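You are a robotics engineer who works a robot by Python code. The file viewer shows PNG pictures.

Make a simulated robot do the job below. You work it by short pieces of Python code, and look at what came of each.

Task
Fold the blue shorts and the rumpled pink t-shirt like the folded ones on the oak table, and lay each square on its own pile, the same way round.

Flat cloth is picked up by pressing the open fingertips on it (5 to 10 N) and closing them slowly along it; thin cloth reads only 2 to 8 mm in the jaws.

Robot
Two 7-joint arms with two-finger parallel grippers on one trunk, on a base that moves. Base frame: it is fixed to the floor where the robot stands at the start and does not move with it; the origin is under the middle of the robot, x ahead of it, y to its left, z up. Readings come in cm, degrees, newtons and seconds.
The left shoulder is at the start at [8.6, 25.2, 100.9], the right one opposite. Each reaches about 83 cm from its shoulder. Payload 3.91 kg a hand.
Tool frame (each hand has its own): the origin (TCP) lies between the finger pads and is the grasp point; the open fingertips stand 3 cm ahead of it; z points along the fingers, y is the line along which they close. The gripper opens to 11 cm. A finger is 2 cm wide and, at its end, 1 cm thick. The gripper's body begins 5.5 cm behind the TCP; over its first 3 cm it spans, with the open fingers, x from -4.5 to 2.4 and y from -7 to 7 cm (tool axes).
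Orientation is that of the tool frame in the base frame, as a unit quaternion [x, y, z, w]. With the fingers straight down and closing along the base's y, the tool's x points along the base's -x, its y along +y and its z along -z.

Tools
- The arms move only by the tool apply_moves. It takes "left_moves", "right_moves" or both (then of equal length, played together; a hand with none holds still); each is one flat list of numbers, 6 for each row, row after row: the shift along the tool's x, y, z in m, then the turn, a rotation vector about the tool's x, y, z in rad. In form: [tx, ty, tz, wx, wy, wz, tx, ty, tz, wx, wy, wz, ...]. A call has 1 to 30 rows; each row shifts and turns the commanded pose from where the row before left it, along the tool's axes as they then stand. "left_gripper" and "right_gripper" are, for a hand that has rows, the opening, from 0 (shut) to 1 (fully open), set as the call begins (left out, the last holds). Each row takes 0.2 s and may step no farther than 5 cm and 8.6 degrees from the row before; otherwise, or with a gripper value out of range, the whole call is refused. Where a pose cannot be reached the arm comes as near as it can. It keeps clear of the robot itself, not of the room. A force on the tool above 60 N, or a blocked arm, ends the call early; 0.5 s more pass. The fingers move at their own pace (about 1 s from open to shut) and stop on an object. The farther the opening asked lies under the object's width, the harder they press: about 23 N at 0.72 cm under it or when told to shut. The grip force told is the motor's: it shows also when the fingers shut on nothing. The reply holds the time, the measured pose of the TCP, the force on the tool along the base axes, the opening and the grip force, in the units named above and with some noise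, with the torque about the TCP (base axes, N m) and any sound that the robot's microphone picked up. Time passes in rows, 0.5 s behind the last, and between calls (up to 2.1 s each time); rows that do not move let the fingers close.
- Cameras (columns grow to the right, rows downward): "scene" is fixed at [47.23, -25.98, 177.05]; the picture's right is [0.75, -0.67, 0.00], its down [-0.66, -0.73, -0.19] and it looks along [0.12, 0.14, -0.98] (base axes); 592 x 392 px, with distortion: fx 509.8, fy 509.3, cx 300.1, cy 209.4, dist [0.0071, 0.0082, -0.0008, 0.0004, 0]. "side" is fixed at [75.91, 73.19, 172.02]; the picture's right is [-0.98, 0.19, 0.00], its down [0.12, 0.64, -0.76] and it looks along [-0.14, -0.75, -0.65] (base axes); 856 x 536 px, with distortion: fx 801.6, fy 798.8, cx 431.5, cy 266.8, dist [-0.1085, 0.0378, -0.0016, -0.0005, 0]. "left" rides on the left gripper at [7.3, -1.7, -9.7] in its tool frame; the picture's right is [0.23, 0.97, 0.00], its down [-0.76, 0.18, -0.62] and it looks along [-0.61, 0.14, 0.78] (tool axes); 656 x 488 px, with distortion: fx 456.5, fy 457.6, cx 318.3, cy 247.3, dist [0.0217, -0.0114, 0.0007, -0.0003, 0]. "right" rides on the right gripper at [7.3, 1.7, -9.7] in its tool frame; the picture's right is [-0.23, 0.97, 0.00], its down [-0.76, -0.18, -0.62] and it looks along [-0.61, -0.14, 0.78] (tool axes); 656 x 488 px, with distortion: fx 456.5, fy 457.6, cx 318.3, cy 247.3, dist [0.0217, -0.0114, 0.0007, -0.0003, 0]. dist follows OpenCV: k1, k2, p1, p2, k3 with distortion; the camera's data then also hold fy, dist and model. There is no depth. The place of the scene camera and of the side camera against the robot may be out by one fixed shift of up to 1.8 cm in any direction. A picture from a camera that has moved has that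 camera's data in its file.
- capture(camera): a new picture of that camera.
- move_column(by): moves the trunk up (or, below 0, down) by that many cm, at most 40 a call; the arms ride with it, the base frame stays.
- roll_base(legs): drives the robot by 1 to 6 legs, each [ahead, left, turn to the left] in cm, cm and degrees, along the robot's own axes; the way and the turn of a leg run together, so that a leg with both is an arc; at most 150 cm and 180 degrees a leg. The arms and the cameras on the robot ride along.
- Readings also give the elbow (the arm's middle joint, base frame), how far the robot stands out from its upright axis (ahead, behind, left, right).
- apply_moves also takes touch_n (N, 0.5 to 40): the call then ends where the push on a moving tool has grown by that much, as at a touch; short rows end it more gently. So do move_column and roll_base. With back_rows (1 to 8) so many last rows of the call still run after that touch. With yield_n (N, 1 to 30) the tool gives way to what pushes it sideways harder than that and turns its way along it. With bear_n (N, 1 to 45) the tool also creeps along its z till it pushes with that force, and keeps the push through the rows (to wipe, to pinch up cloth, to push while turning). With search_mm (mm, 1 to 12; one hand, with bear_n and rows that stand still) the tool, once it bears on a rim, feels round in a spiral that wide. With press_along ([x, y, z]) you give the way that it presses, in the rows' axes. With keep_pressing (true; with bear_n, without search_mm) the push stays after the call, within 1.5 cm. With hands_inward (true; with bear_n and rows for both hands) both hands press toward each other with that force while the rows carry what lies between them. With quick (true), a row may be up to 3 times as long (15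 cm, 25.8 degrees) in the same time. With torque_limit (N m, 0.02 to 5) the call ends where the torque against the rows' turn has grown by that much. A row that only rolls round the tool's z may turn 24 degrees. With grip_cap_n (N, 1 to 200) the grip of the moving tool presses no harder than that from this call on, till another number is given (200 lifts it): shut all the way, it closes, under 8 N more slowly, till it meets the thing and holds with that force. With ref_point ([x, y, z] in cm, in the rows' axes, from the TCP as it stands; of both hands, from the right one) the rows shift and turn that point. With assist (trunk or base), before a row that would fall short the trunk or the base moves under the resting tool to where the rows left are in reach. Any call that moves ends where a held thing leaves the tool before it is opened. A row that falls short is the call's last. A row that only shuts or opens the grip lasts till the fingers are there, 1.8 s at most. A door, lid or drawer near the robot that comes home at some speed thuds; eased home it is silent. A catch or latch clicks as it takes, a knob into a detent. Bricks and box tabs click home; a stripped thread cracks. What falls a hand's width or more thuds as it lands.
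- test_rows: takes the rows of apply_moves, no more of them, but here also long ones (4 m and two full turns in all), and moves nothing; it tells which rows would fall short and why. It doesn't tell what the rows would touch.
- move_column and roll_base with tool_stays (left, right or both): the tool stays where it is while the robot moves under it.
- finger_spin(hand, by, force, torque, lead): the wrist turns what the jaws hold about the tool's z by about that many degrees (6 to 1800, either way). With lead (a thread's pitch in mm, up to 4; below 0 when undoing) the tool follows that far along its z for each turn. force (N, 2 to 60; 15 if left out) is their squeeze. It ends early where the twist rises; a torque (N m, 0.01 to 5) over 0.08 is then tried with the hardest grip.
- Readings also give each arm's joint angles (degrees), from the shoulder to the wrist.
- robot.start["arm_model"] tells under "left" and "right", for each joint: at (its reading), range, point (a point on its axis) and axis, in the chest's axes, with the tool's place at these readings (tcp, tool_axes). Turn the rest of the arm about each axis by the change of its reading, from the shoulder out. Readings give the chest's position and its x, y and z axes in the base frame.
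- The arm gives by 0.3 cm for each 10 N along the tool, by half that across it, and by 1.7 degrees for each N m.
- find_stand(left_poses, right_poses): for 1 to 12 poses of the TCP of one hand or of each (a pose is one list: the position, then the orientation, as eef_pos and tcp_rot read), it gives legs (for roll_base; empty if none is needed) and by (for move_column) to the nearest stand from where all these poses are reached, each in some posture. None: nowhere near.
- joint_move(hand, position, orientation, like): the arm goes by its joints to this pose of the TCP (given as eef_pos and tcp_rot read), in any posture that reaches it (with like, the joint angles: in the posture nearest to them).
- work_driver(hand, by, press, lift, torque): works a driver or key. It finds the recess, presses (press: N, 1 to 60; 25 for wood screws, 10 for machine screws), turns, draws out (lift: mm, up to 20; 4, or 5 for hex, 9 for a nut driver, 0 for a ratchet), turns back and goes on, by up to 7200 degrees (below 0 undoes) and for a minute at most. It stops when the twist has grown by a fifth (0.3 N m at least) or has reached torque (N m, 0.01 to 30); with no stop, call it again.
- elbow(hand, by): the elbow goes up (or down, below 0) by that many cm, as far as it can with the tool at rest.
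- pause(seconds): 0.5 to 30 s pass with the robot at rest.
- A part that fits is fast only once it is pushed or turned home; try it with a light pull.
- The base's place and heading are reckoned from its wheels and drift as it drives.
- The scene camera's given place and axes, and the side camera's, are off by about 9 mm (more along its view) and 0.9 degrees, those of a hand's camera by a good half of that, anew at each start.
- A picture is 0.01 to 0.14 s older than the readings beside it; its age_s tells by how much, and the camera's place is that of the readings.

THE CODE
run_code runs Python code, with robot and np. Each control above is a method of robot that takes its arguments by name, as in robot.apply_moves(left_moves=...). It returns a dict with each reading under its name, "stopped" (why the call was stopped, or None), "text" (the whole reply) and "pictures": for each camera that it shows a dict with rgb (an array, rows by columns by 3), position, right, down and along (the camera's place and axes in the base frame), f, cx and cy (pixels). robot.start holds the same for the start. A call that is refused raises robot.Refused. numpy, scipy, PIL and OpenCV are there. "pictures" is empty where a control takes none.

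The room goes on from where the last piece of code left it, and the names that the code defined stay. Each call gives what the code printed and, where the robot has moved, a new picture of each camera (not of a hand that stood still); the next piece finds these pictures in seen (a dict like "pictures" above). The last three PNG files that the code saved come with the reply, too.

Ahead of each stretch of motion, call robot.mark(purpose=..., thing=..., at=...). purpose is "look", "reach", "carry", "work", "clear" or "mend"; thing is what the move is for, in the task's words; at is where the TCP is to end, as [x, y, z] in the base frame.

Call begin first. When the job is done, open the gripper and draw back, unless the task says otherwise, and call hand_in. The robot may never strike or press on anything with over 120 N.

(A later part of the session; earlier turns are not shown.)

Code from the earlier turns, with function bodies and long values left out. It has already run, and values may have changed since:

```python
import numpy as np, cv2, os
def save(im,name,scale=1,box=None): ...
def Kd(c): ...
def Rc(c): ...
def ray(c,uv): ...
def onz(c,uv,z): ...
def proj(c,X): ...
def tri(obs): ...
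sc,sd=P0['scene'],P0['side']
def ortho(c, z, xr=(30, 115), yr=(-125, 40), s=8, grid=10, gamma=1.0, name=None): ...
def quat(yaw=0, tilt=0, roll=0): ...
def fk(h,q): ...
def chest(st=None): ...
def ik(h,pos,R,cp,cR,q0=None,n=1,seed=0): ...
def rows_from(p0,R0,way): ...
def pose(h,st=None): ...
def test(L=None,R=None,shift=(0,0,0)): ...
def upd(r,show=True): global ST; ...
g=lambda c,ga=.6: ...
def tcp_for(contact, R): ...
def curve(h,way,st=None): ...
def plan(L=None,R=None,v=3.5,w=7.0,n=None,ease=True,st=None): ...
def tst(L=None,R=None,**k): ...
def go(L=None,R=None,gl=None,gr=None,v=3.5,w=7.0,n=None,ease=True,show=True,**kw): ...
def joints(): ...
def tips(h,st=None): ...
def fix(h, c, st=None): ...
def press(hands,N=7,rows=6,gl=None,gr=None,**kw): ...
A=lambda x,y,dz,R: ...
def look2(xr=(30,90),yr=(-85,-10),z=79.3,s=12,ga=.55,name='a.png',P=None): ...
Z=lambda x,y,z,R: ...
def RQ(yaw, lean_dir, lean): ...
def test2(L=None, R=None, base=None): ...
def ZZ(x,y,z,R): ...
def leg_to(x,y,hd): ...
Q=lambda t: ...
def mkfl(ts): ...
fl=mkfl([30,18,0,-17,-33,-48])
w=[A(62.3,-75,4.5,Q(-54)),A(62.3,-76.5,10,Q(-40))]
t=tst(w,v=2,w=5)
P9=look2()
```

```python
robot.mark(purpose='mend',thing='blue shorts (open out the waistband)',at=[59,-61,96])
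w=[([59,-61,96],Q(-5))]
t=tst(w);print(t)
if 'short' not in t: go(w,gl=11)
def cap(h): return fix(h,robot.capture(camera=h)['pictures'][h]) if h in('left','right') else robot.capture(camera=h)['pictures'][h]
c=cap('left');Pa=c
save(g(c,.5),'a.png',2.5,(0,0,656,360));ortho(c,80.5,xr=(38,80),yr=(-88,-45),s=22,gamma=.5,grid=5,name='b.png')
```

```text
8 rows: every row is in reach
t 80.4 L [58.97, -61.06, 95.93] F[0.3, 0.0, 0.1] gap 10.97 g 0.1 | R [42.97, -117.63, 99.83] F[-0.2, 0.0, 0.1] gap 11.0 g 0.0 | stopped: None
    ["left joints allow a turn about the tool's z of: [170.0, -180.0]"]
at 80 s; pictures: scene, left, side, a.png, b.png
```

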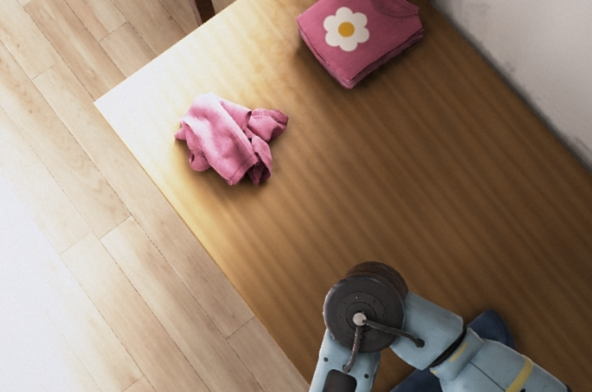

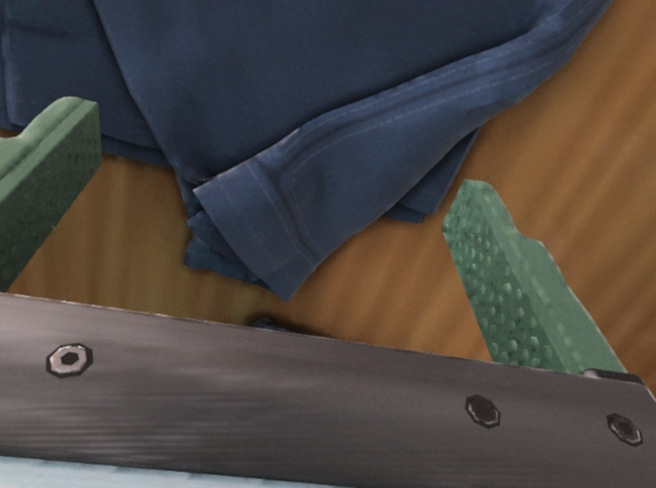

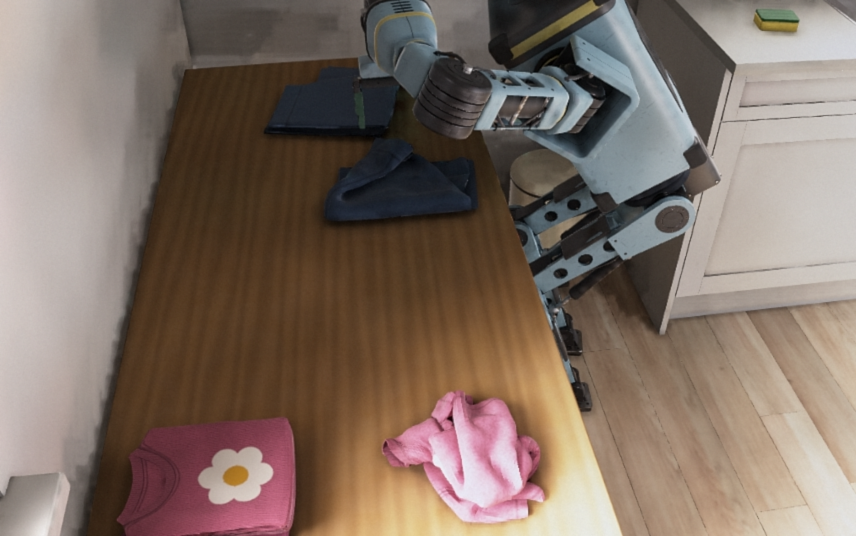

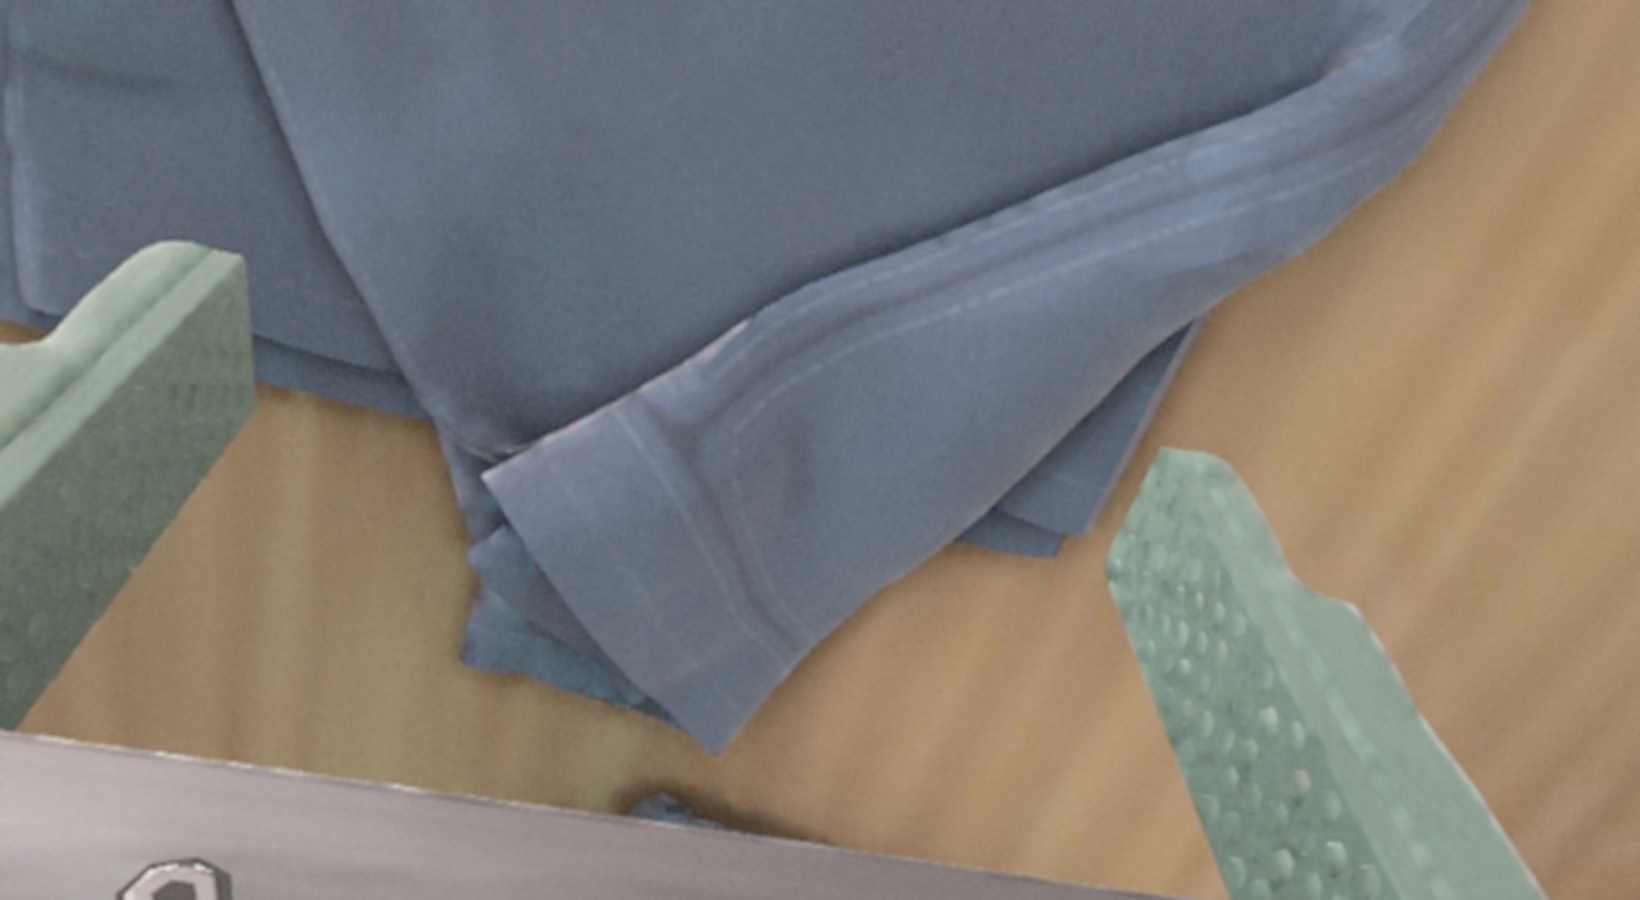

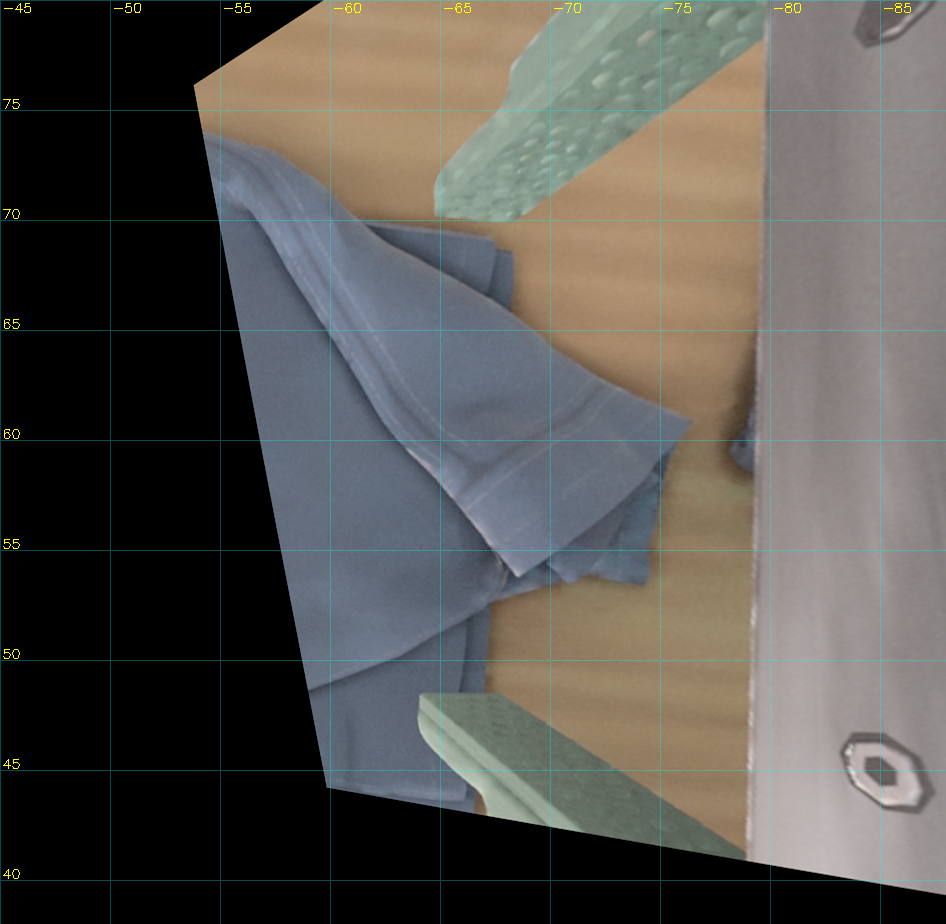

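```python
robot.mark(purpose='mend',thing='blue shorts (open out the waistband)',at=[73,-73.5,84])
Rs=quat(-31,-2)
w=[Z(55.3,-62.5,84,Rs),Z(55.3,-62.5,79.8,Rs)];w2=[Z(64,-67.8,79.9,Rs)]
t=tst(w+w2+[Z(73,-73.5,80.5,Rs)]);print(t)
if 'short' not in t:
    go(w,gl=5,v=3);go(w2,v=1.4)
P9=look2();save(g(P9['side'],.5),'b.png',5,(300,80,520,260))
```

```text
18 rows: every row is in reach
t 83.5 L [55.33, -62.5, 82.86] F[0.0, 0.4, 0.4] gap 5.05 g 0.1 | R [42.97, -117.62, 99.83] F[-0.1, 0.3, -0.3] gap 11.0 g 0.1 | stopped: None
    ["left joints allow a turn about the tool's z of: [230.0, -110.0]"]
t 86.0 L [63.94, -67.72, 82.92] F[0.3, 0.0, 0.1] gap 5.05 g 0.0 | R [42.97, -117.6, 99.83] F[-0.1, 0.0, -0.2] gap 11.0 g 0.0 | stopped: None
    ["left joints allow a turn about the tool's z of: [220.0, -120.0]"]
at 86 s; pictures: scene, left, side, a.png, b.png
```

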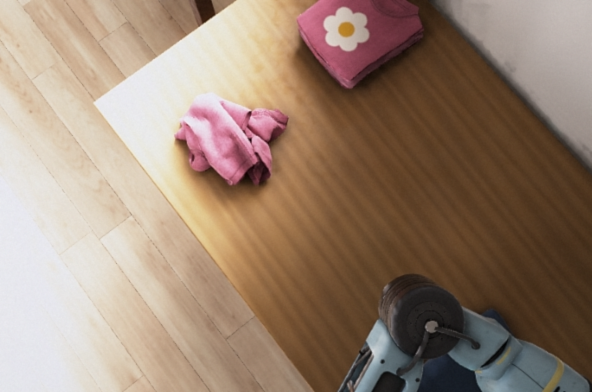

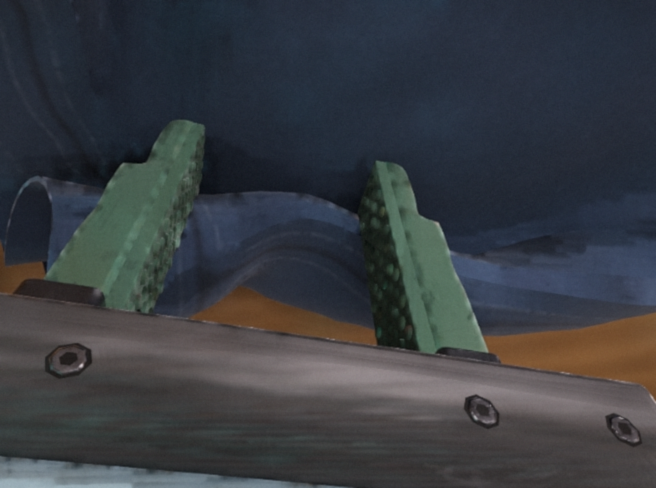

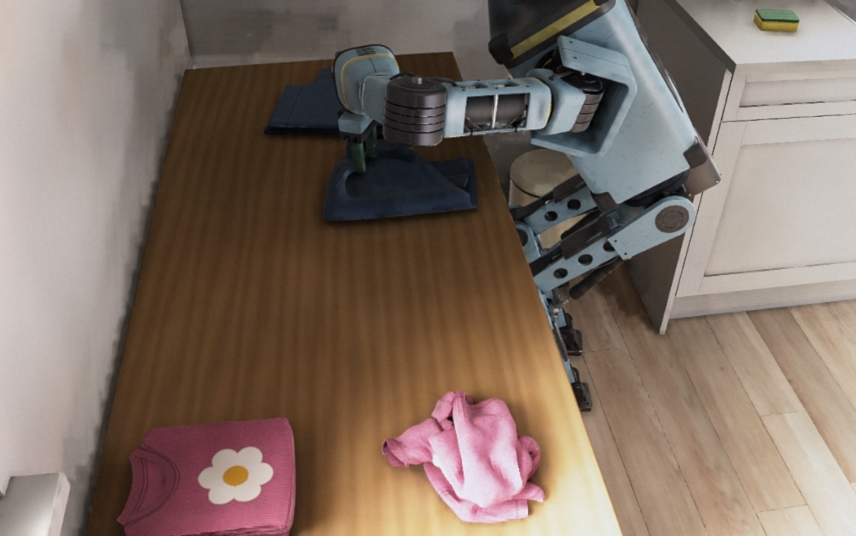

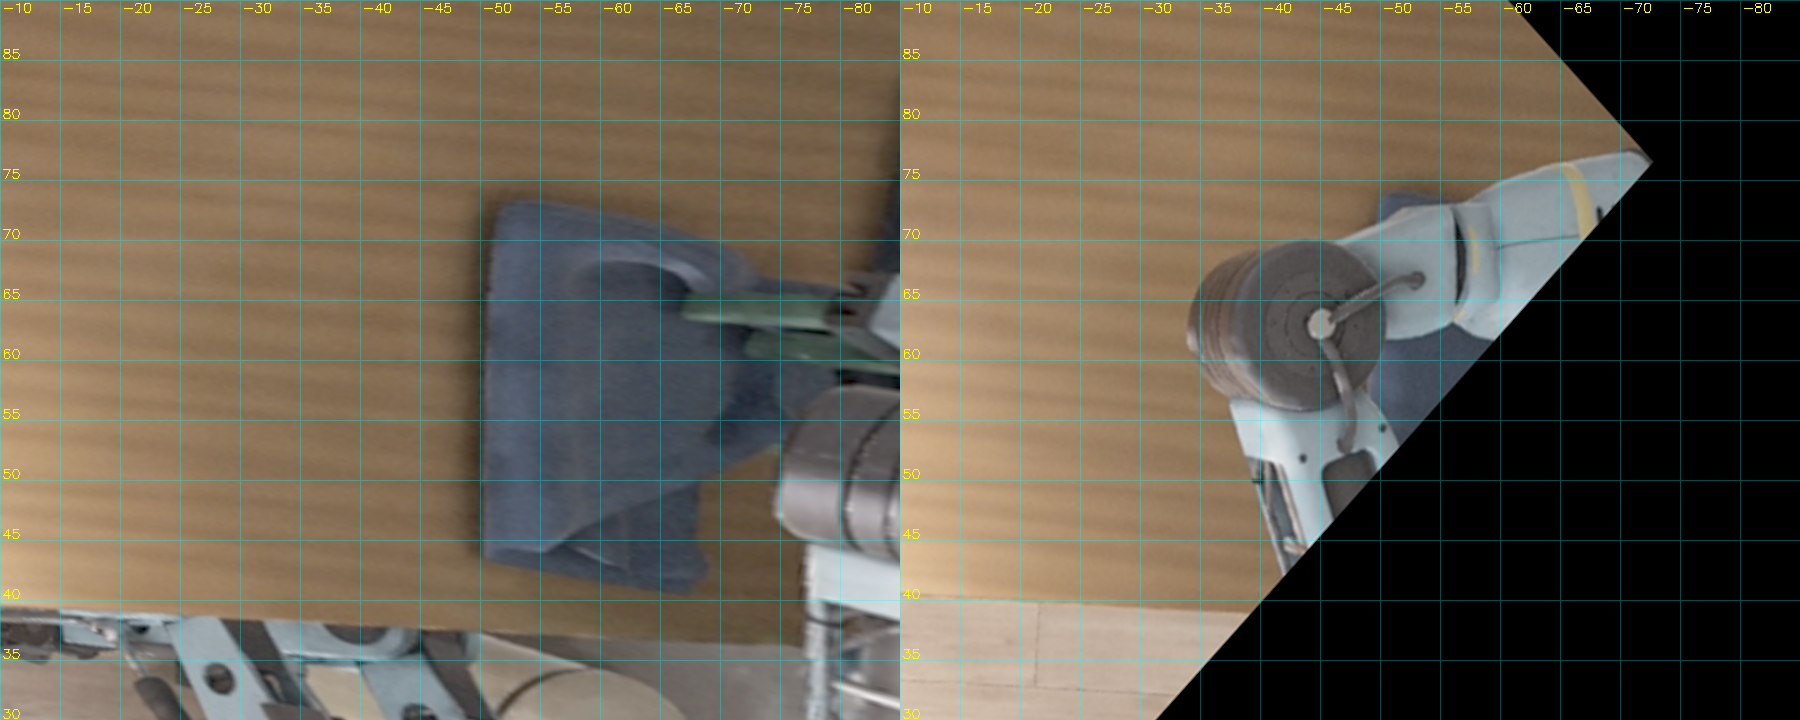

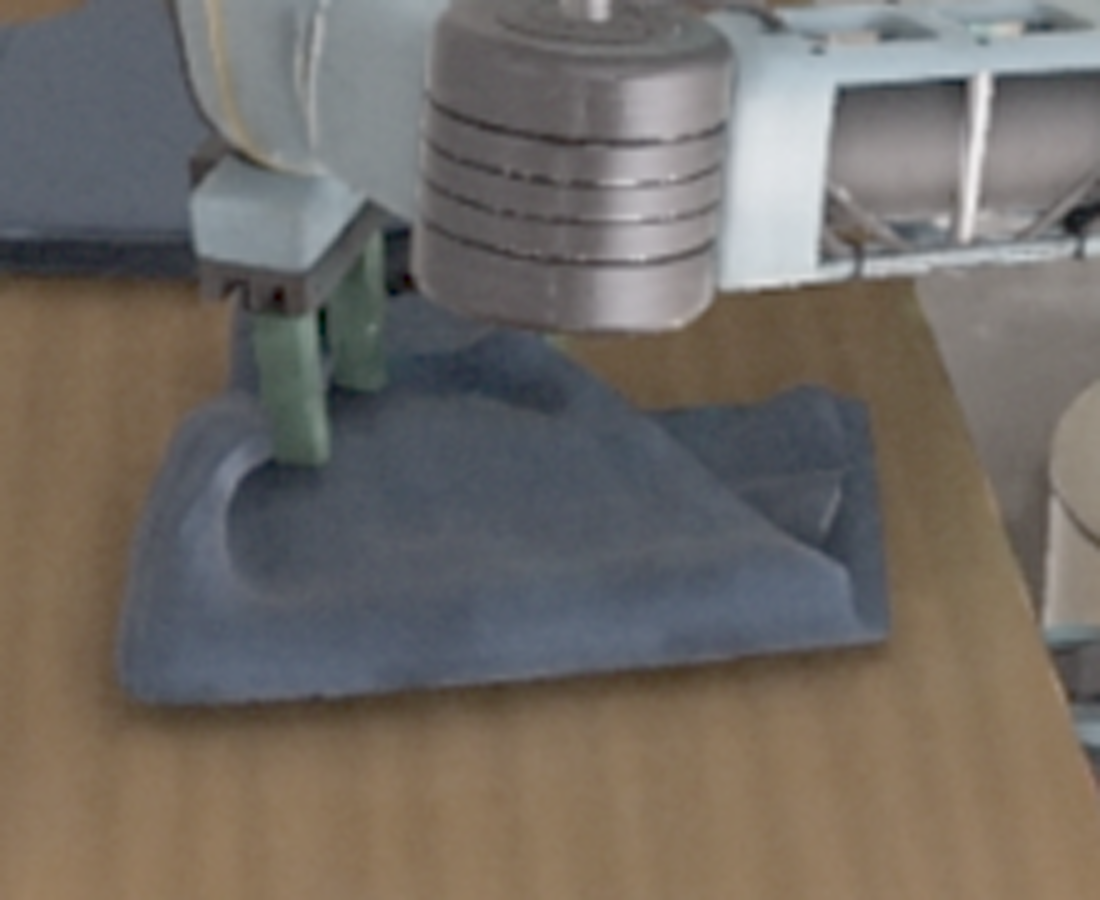

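```python
go([Z(69,-69.8,80.3,Rs),Z(74.5,-71,80.6,Rs),Z(77,-70,84,Rs)],v=1.5)
P9=look2();save(g(P9['side'],.5),'b.png',5,(300,80,520,260))
```

```text
t 89.3 L [76.98, -69.96, 87.02] F[0.0, 0.3, 0.4] gap 5.05 g 0.0 | R [42.97, -117.61, 99.83] F[-0.2, 0.1, -0.2] gap 11.0 g 0.1 | stopped: None
    ["left joints allow a turn about the tool's z of: [200.0, -150.0]"]
at 89 s; pictures: scene, left, side, a.png, b.png
```

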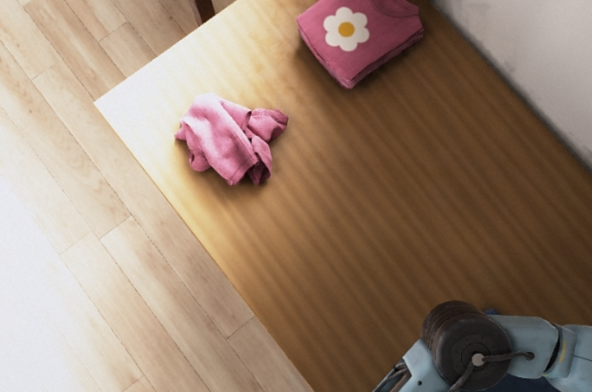

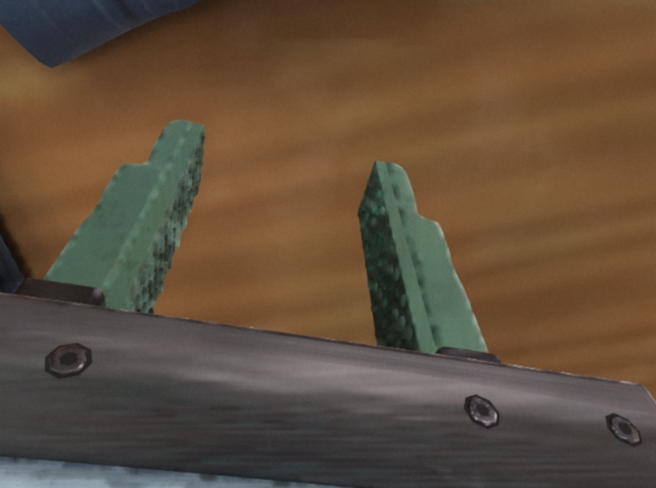

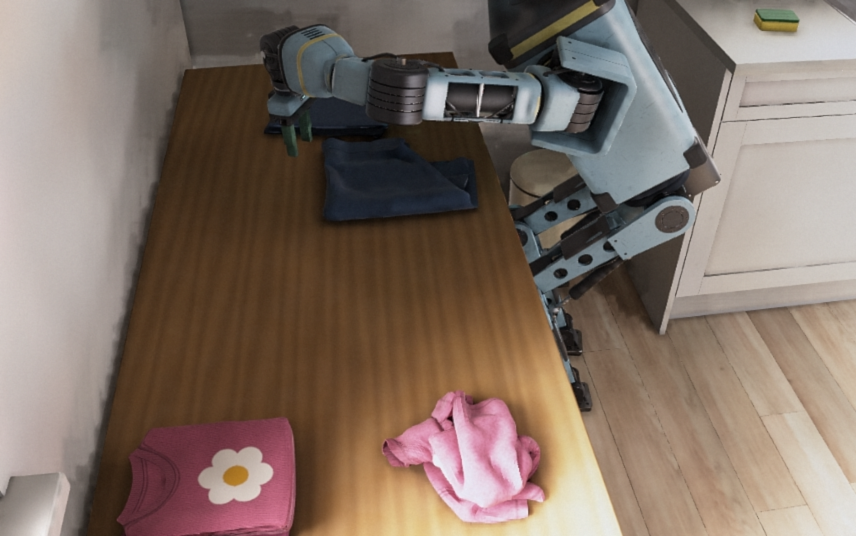

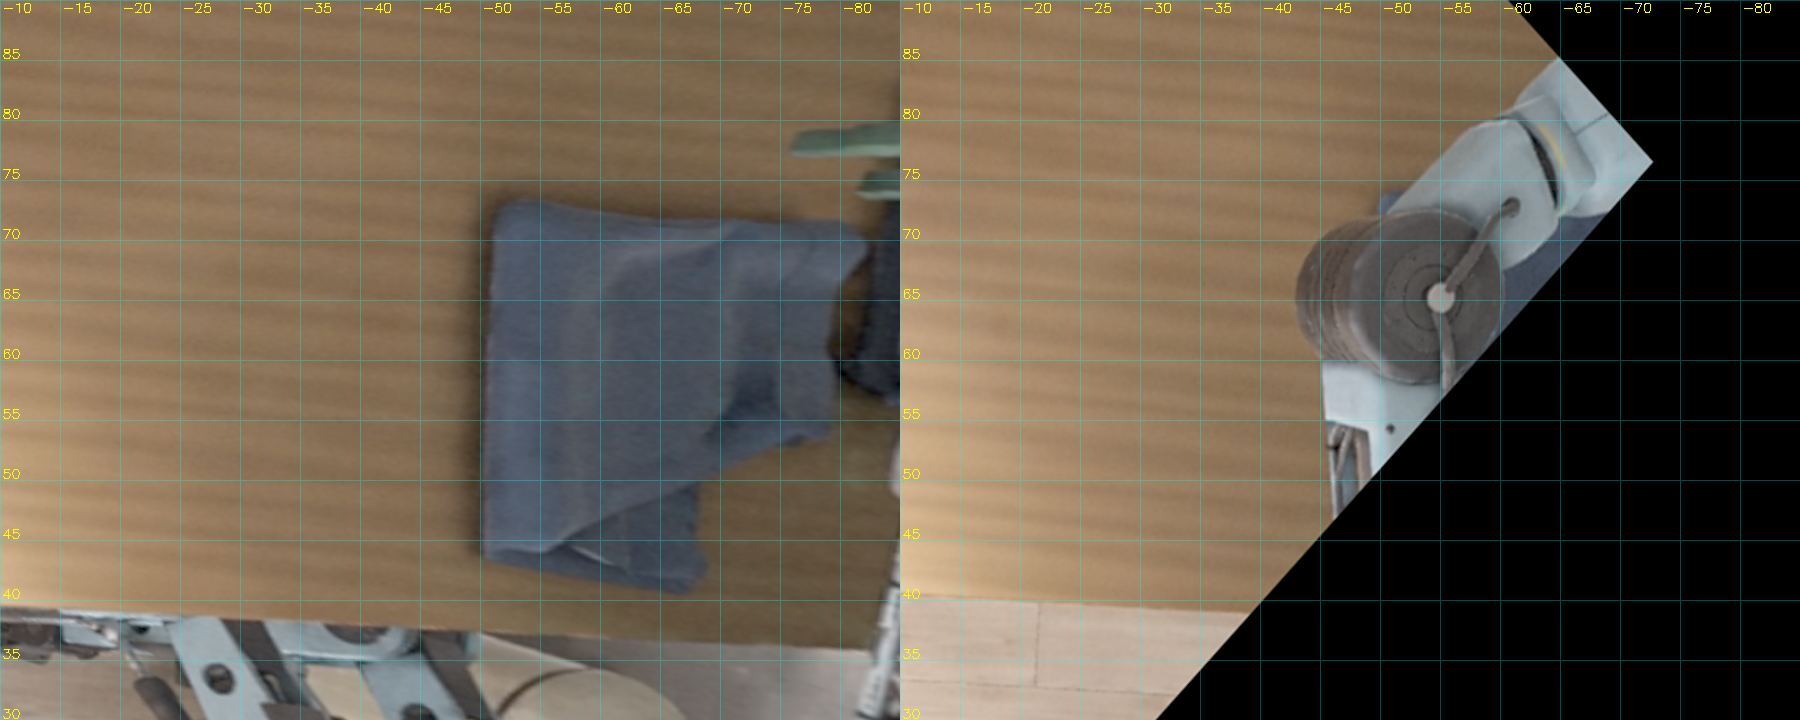

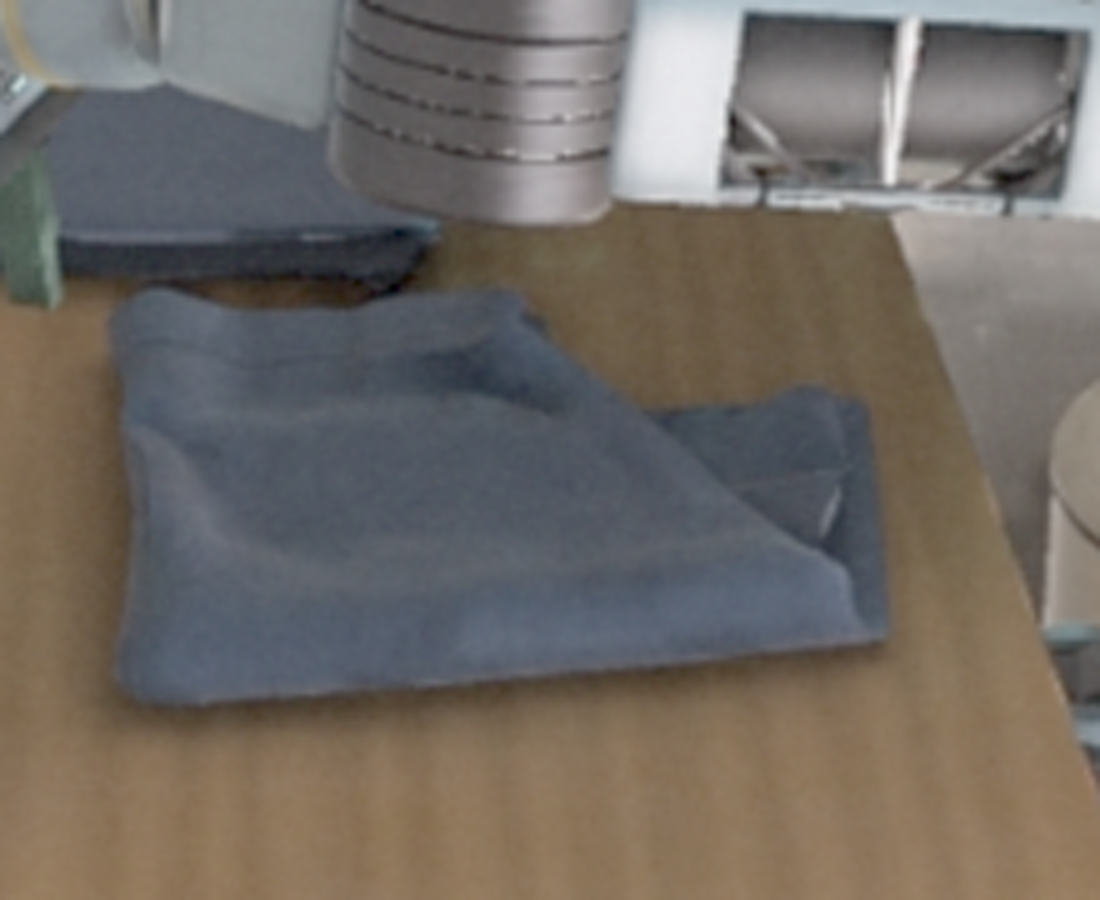

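```python
print('counter foot',onz(sd,[662,333],0),[ (z,onz(sd,[735,65],z).round(1).tolist()) for z in (85,88,90,92)])
RgL=RQ(-182,-92,10);RgR=RQ(-2,-92,10)
for b in ((10,-45,0),(10,-50,0),(8,-48,5),(12,-50,5),(14,-52,10)):
    Lg=[([74,-58,92],RQ(-100,-92,5)),ZZ(69,-53.5,86,RgL),ZZ(69,-54,79,RgL),ZZ(68,-66,106,RgL)]
    Rg=[([b[0]+38,b[1]-25,96],quat(0)),ZZ(48.5,-53,86,RgR),ZZ(48.5,-53.5,79,RgR),ZZ(47.5,-65.5,106,RgR)]
    print(b,test2(Lg,Rg,b))
```

```text
counter foot [-25.08 -82.17   0.  ] [(85, [-31.0, -89.4, 85.0]), (88, [-27.3, -83.8, 88.0]), (90, [-24.9, -80.0, 90.0]), (92, [-22.4, -76.3, 92.0])]
(10, -45, 0) left hand would fall short: row 1, 2, 4 (row 1: the arm would meet the robot's body; short by 7.7 cm and 21.0 degrees; no clear posture reaches the last pose from here; it does with the base 7.1 cm ahead and -7.1 to the left and the trunk moved by 15.0; with assist the robot looks for a place from which the rows are in reach)
(10, -50, 0) left hand would fall short: row 1, 2, 4 (row 1: the arm would meet the robot's body; short by 3.0 cm and 10.0 degrees; no clear posture reaches the last pose from here; it does with the base 7.1 cm ahead and -7.1 to the left; it does with the tool turned by [-26.0, -15.0, 4.0] degrees about the base axes; with assist the robot looks for a place from which the rows are in reach)
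(8, -48, 5) left hand would fall short: row 1, 2, 4 (row 1: the arm would meet the robot's body; short by 10.9 cm and 29.0 degrees; no clear posture reaches the last pose from here; it does with the base 14.1 cm ahead and -14.1 to the left; with assist the robot looks for a place from which the rows are in reach)
(12, -50, 5) left hand would fall short: row 1, 2, 4 (row 1: the arm would meet the robot's body; short by 5.8 cm and 17.0 degrees; no clear posture reaches the last pose from here; it does with the base 7.1 cm ahead and -7.1 to the left; it does with the tool turned by [-27.0, -13.0, 4.0] degrees about the base axes; with assist the robot looks for a place from which the rows are in reach)
right hand would fall short: row 4 (row 4: the arm would meet the robot's body; short by 2.8 cm and 0.0 degrees; the last pose is in reach with the trunk moved by 5.0 cm; with assist the robot looks for a place from which the rows are in reach)
(14, -52, 10) left hand would fall short: row 1, 2, 4 (row 1: the arm would meet the robot's body; short by 7.0 cm and 20.0 degrees; no clear posture reaches the last pose from here; it does with the base 0.0 cm ahead and -10.0 to the left and the trunk moved by 15.0; with assist the robot looks for a place from which the rows are in reach)
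right hand would fall short: row 4 (row 4: the arm would meet the robot's body; short by 15.5 cm and 0.0 degrees; the last pose is in reach with the trunk moved by 5.0 cm; with assist the robot looks for a place from which the rows are in reach)
at 89 s; pictures: scene, side
```

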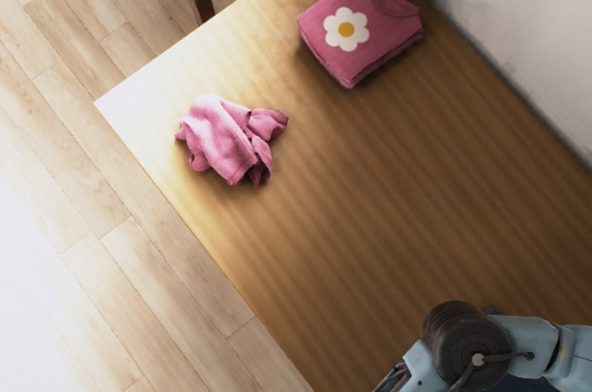

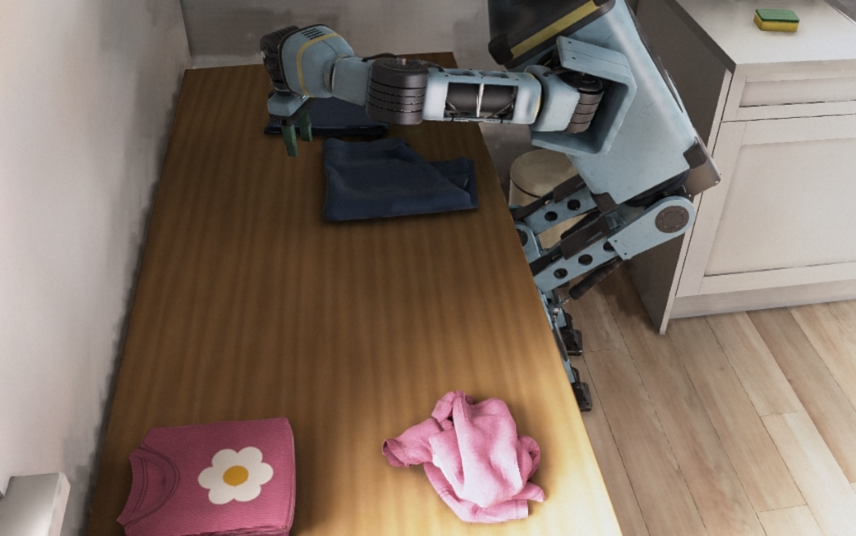

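```python
robot.mark(purpose='reach',thing='blue shorts (cross fold)',at=[69,-53.5,82])
r=upd(robot.move_column(by=13,tool_stays='right'));print(r['text'])
for b in ((14,-48,0),(14,-52,0),(16,-50,0),(16,-54,5),(12,-50,0)):
    Lg=[([74,-58,96],RQ(-100,-92,5)),ZZ(69,-53.5,86,RgL),ZZ(69,-54,79,RgL),ZZ(68,-62,106,RgL)]
    Rg=[([b[0]+38,b[1]-25,96],quat(0)),ZZ(48.5,-53,86,RgR),ZZ(48.5,-53.5,79,RgR),ZZ(47.5,-61.5,106,RgR)]
    print(b,test2(Lg,Rg,b))
```

```text
t 92.0 L [76.96, -69.96, 99.92] F[0.5, 0.6, 0.0] gap 5.05 g 0.1 | R [43.0, -117.58, 99.8] F[-0.1, -0.1, -0.2] gap 11.0 g 0.0 | stopped: None
clock: 92.0
left_eef_pos: [76.96, -69.96, 99.92]
left_tcp_rot: [0.264, 0.964, 0.006, -0.018]
left_wrist_force: [0.5, 0.6, 0.0]
left_moment: [-0.09, 0.06, 0.0]
left_finger_gap: 5.05
left_grip_force: 0.1
left_joint angles: [108.7, 21.0, -64.6, 69.1, 75.1, -109.8, 26.5]
left_elbow: [58.99, -47.2, 110.3]
right_eef_pos: [43.0, -117.58, 99.8]
right_tcp_rot: [0.119, 0.993, 0.002, 0.001]
right_wrist_force: [-0.1, -0.1, -0.2]
right_moment: [0.01, -0.02, 0.0]
right_finger_gap: 11.0
right_grip_force: 0.0
right_joint angles: [128.3, 80.0, -92.3, 125.5, 96.9, -95.9, 46.6]
right_elbow: [15.69, -131.7, 115.22]
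trunk travel left (down, up): [-40.0, 11.4]
robot x, y, heading: [14.1, -72.54, -12.7]
stands out: [67.0, 29.0, 43.0, 64.0]
chest position: [18.47, -73.4, 114.46]
chest axes: [[0.8693, -0.1997, -0.4522], [0.2239, 0.9746, 0.0], [0.4407, -0.1013, 0.8919]]
(14, -48, 0) left hand would fall short: row 1 (row 1: the arm would meet the robot's body; short by 0.6 cm and 2.0 degrees; another posture of the arm reaches the last pose; with assist the robot looks for a place from which the rows are in reach)
(14, -52, 0) every row is in reach
(16, -50, 0) every row is in reach
(16, -54, 5) every row is in reach
(12, -50, 0) left hand would fall short: row 1 (row 1: the arm would meet the robot's body; short by 0.9 cm and 3.0 degrees; another posture of the arm reaches the last pose; with assist the robot looks for a place from which the rows are in reach)
at 92 s; pictures: scene, left, side
```

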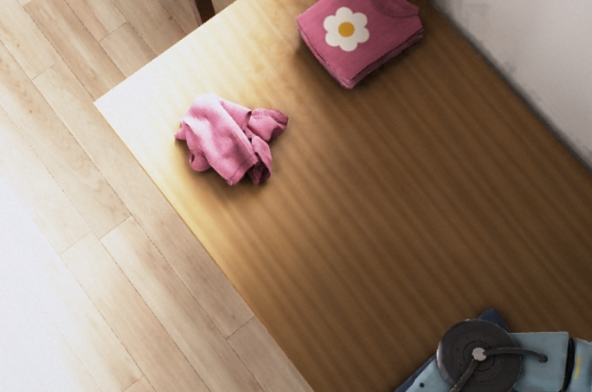

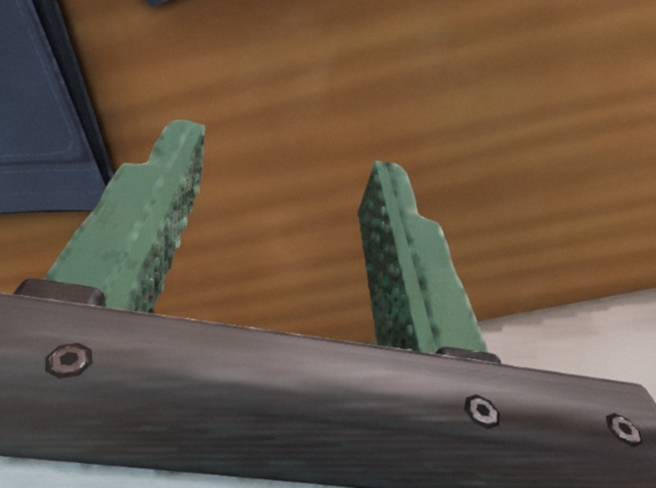

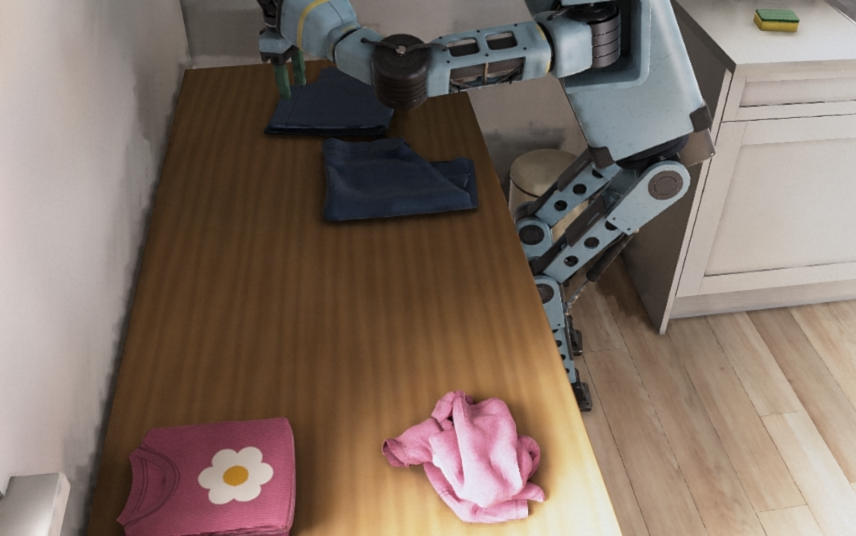

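```python
u=np.array([np.cos(np.radians(-15)),np.sin(np.radians(-15)),0])
fL=np.array([59.5,-85,0]);fR=np.array([54.2,-104.8,0])
def lay(f,yaw,d,z,lean): p=f+u*d;return ZZ(p[0],p[1],z,RQ(yaw,-15,lean))
for b in ((16,-64,0),(18,-68,0),(18,-72,0),(16,-72,5),(16,-80,-5),(16,-84,-5)):
    Lg=[ZZ(69,-53.5,86,RgL),ZZ(69,-54,79,RgL),ZZ(68,-58,106,RgL),lay(fL,-105,25,106,40),lay(fL,-105,0,84,40)]
    Rg=[ZZ(48.5,-53,86,RgR),ZZ(48.5,-53.5,79,RgR),ZZ(47.5,-57.5,106,RgR),lay(fR,75,25,106,40),lay(fR,75,0,84,40)]
    print(b,'\n   '.join(x[:150] for x in test2(Lg,Rg,b).split('\n')))
```

```text
(16, -64, 0) left hand would fall short: row 4, 5 (row 4: the arm would meet the robot's body; short by 10.9 cm and 25.0 degrees; another posture of the arm reache
(18, -68, 0) left hand would fall short: row 4, 5 (row 4: the arm would meet the robot's body; short by 6.0 cm and 14.0 degrees; another posture of the arm reaches
   right hand would fall short: row 1, 2, 3, 5 (row 1: the arm would meet the robot's body; short by 0.9 cm and 0.0 degrees; the last pose is in reach wi
(18, -72, 0) left hand would fall short: row 4 (row 4: the arm would meet the robot's body; short by 2.6 cm and 6.0 degrees; another posture of the arm reaches the
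   right hand would fall short: row 1, 2, 3, 4, 5 (row 1: the arm would meet the robot's body; short by 4.9 cm and 1.0 degrees; the last pose is in reach
(16, -72, 5) left hand would fall short: row 4, 5 (row 4: the arm would meet the robot's body; short by 7.2 cm and 17.0 degrees; another posture of the arm reaches
   right hand would fall short: row 1, 2, 3, 5 (row 1: the arm would meet the robot's body; short by 2.8 cm and 1.0 degrees; the last pose is in reach wi
(16, -80, -5) right hand would fall short: row 1, 2, 3, 4, 5 (row 1: the arm would meet the robot's body; short by 16.7 cm and 2.0 degrees; the last pose is in reac
(16, -84, -5) right hand would fall short: row 1, 2, 3, 4 (row 1: the arm would meet the robot's body; short by 19.2 cm and 3.0 degrees; another posture of the arm
at 92 s; pictures: scene, side
```

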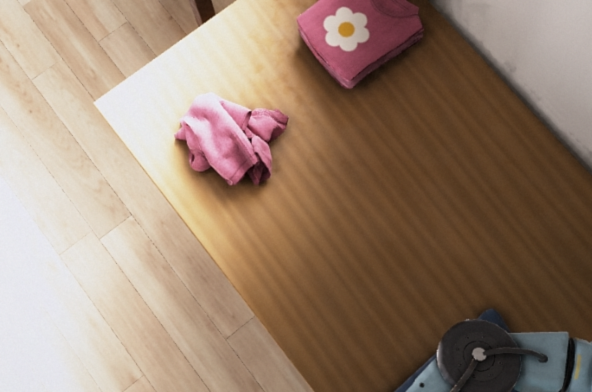

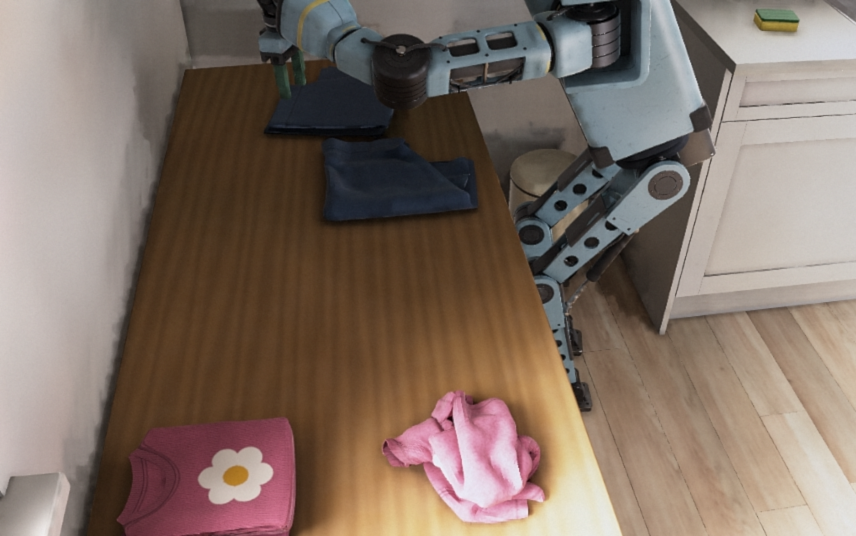

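```python
r=upd(robot.roll_base(legs=[leg_to(15,-56,0)]));joints()
Pb={k:cap(k) for k in('left','right')}
L=[([72,-46,96],RQ(-100,-92,5))];R=[([47,-76,94],quat(5,0))]
t=tst(L,R);print(t)
if 'short' not in t: go(L,R,gl=6.5,gr=9)
Pc={k:cap(k) for k in('left','right','side')}
save(g(Pc['right'],.5),'a.png',2.5,(0,0,656,360));save(g(Pc['left'],.5),'b.png',2.5,(0,0,656,360))
ortho(Pb['right'],81.5,xr=(40,95),yr=(-120,-65),s=16,gamma=.5,grid=5,name='c.png')
```

```text
t 94.4 L [75.86, -39.32, 99.94] F[0.2, 0.5, 0.0] gap 5.05 g 0.0 | R [53.19, -93.28, 99.84] F[-0.1, 0.0, -0.2] gap 11.0 g 0.1 | stopped: None
left [108.7, 21.0, -64.6, 69.1, 75.2, -109.8, 26.5] elbow [53.3, -21.09, 110.32]
right [128.3, 80.1, -92.3, 125.5, 96.9, -95.9, 46.6] elbow [29.7, -113.1, 115.18]
chest [19.55, -55.56, 114.48] base [15.26, -55.58, -0.3]
14 rows: every row is in reach
t 97.7 L [72.03, -45.99, 96.03] F[-0.3, 0.2, 0.4] gap 6.54 g 0.1 | R [47.02, -75.99, 93.95] F[-0.1, 0.1, -0.1] gap 8.99 g 0.1 | stopped: None
    ["left joints allow a turn about the tool's z of: [130.0, -220.0]", "right joints allow a turn about the tool's z of: [90.0, -250.0]"]
at 98 s; pictures: scene, right, left, side, a.png, b.png, c.png
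```

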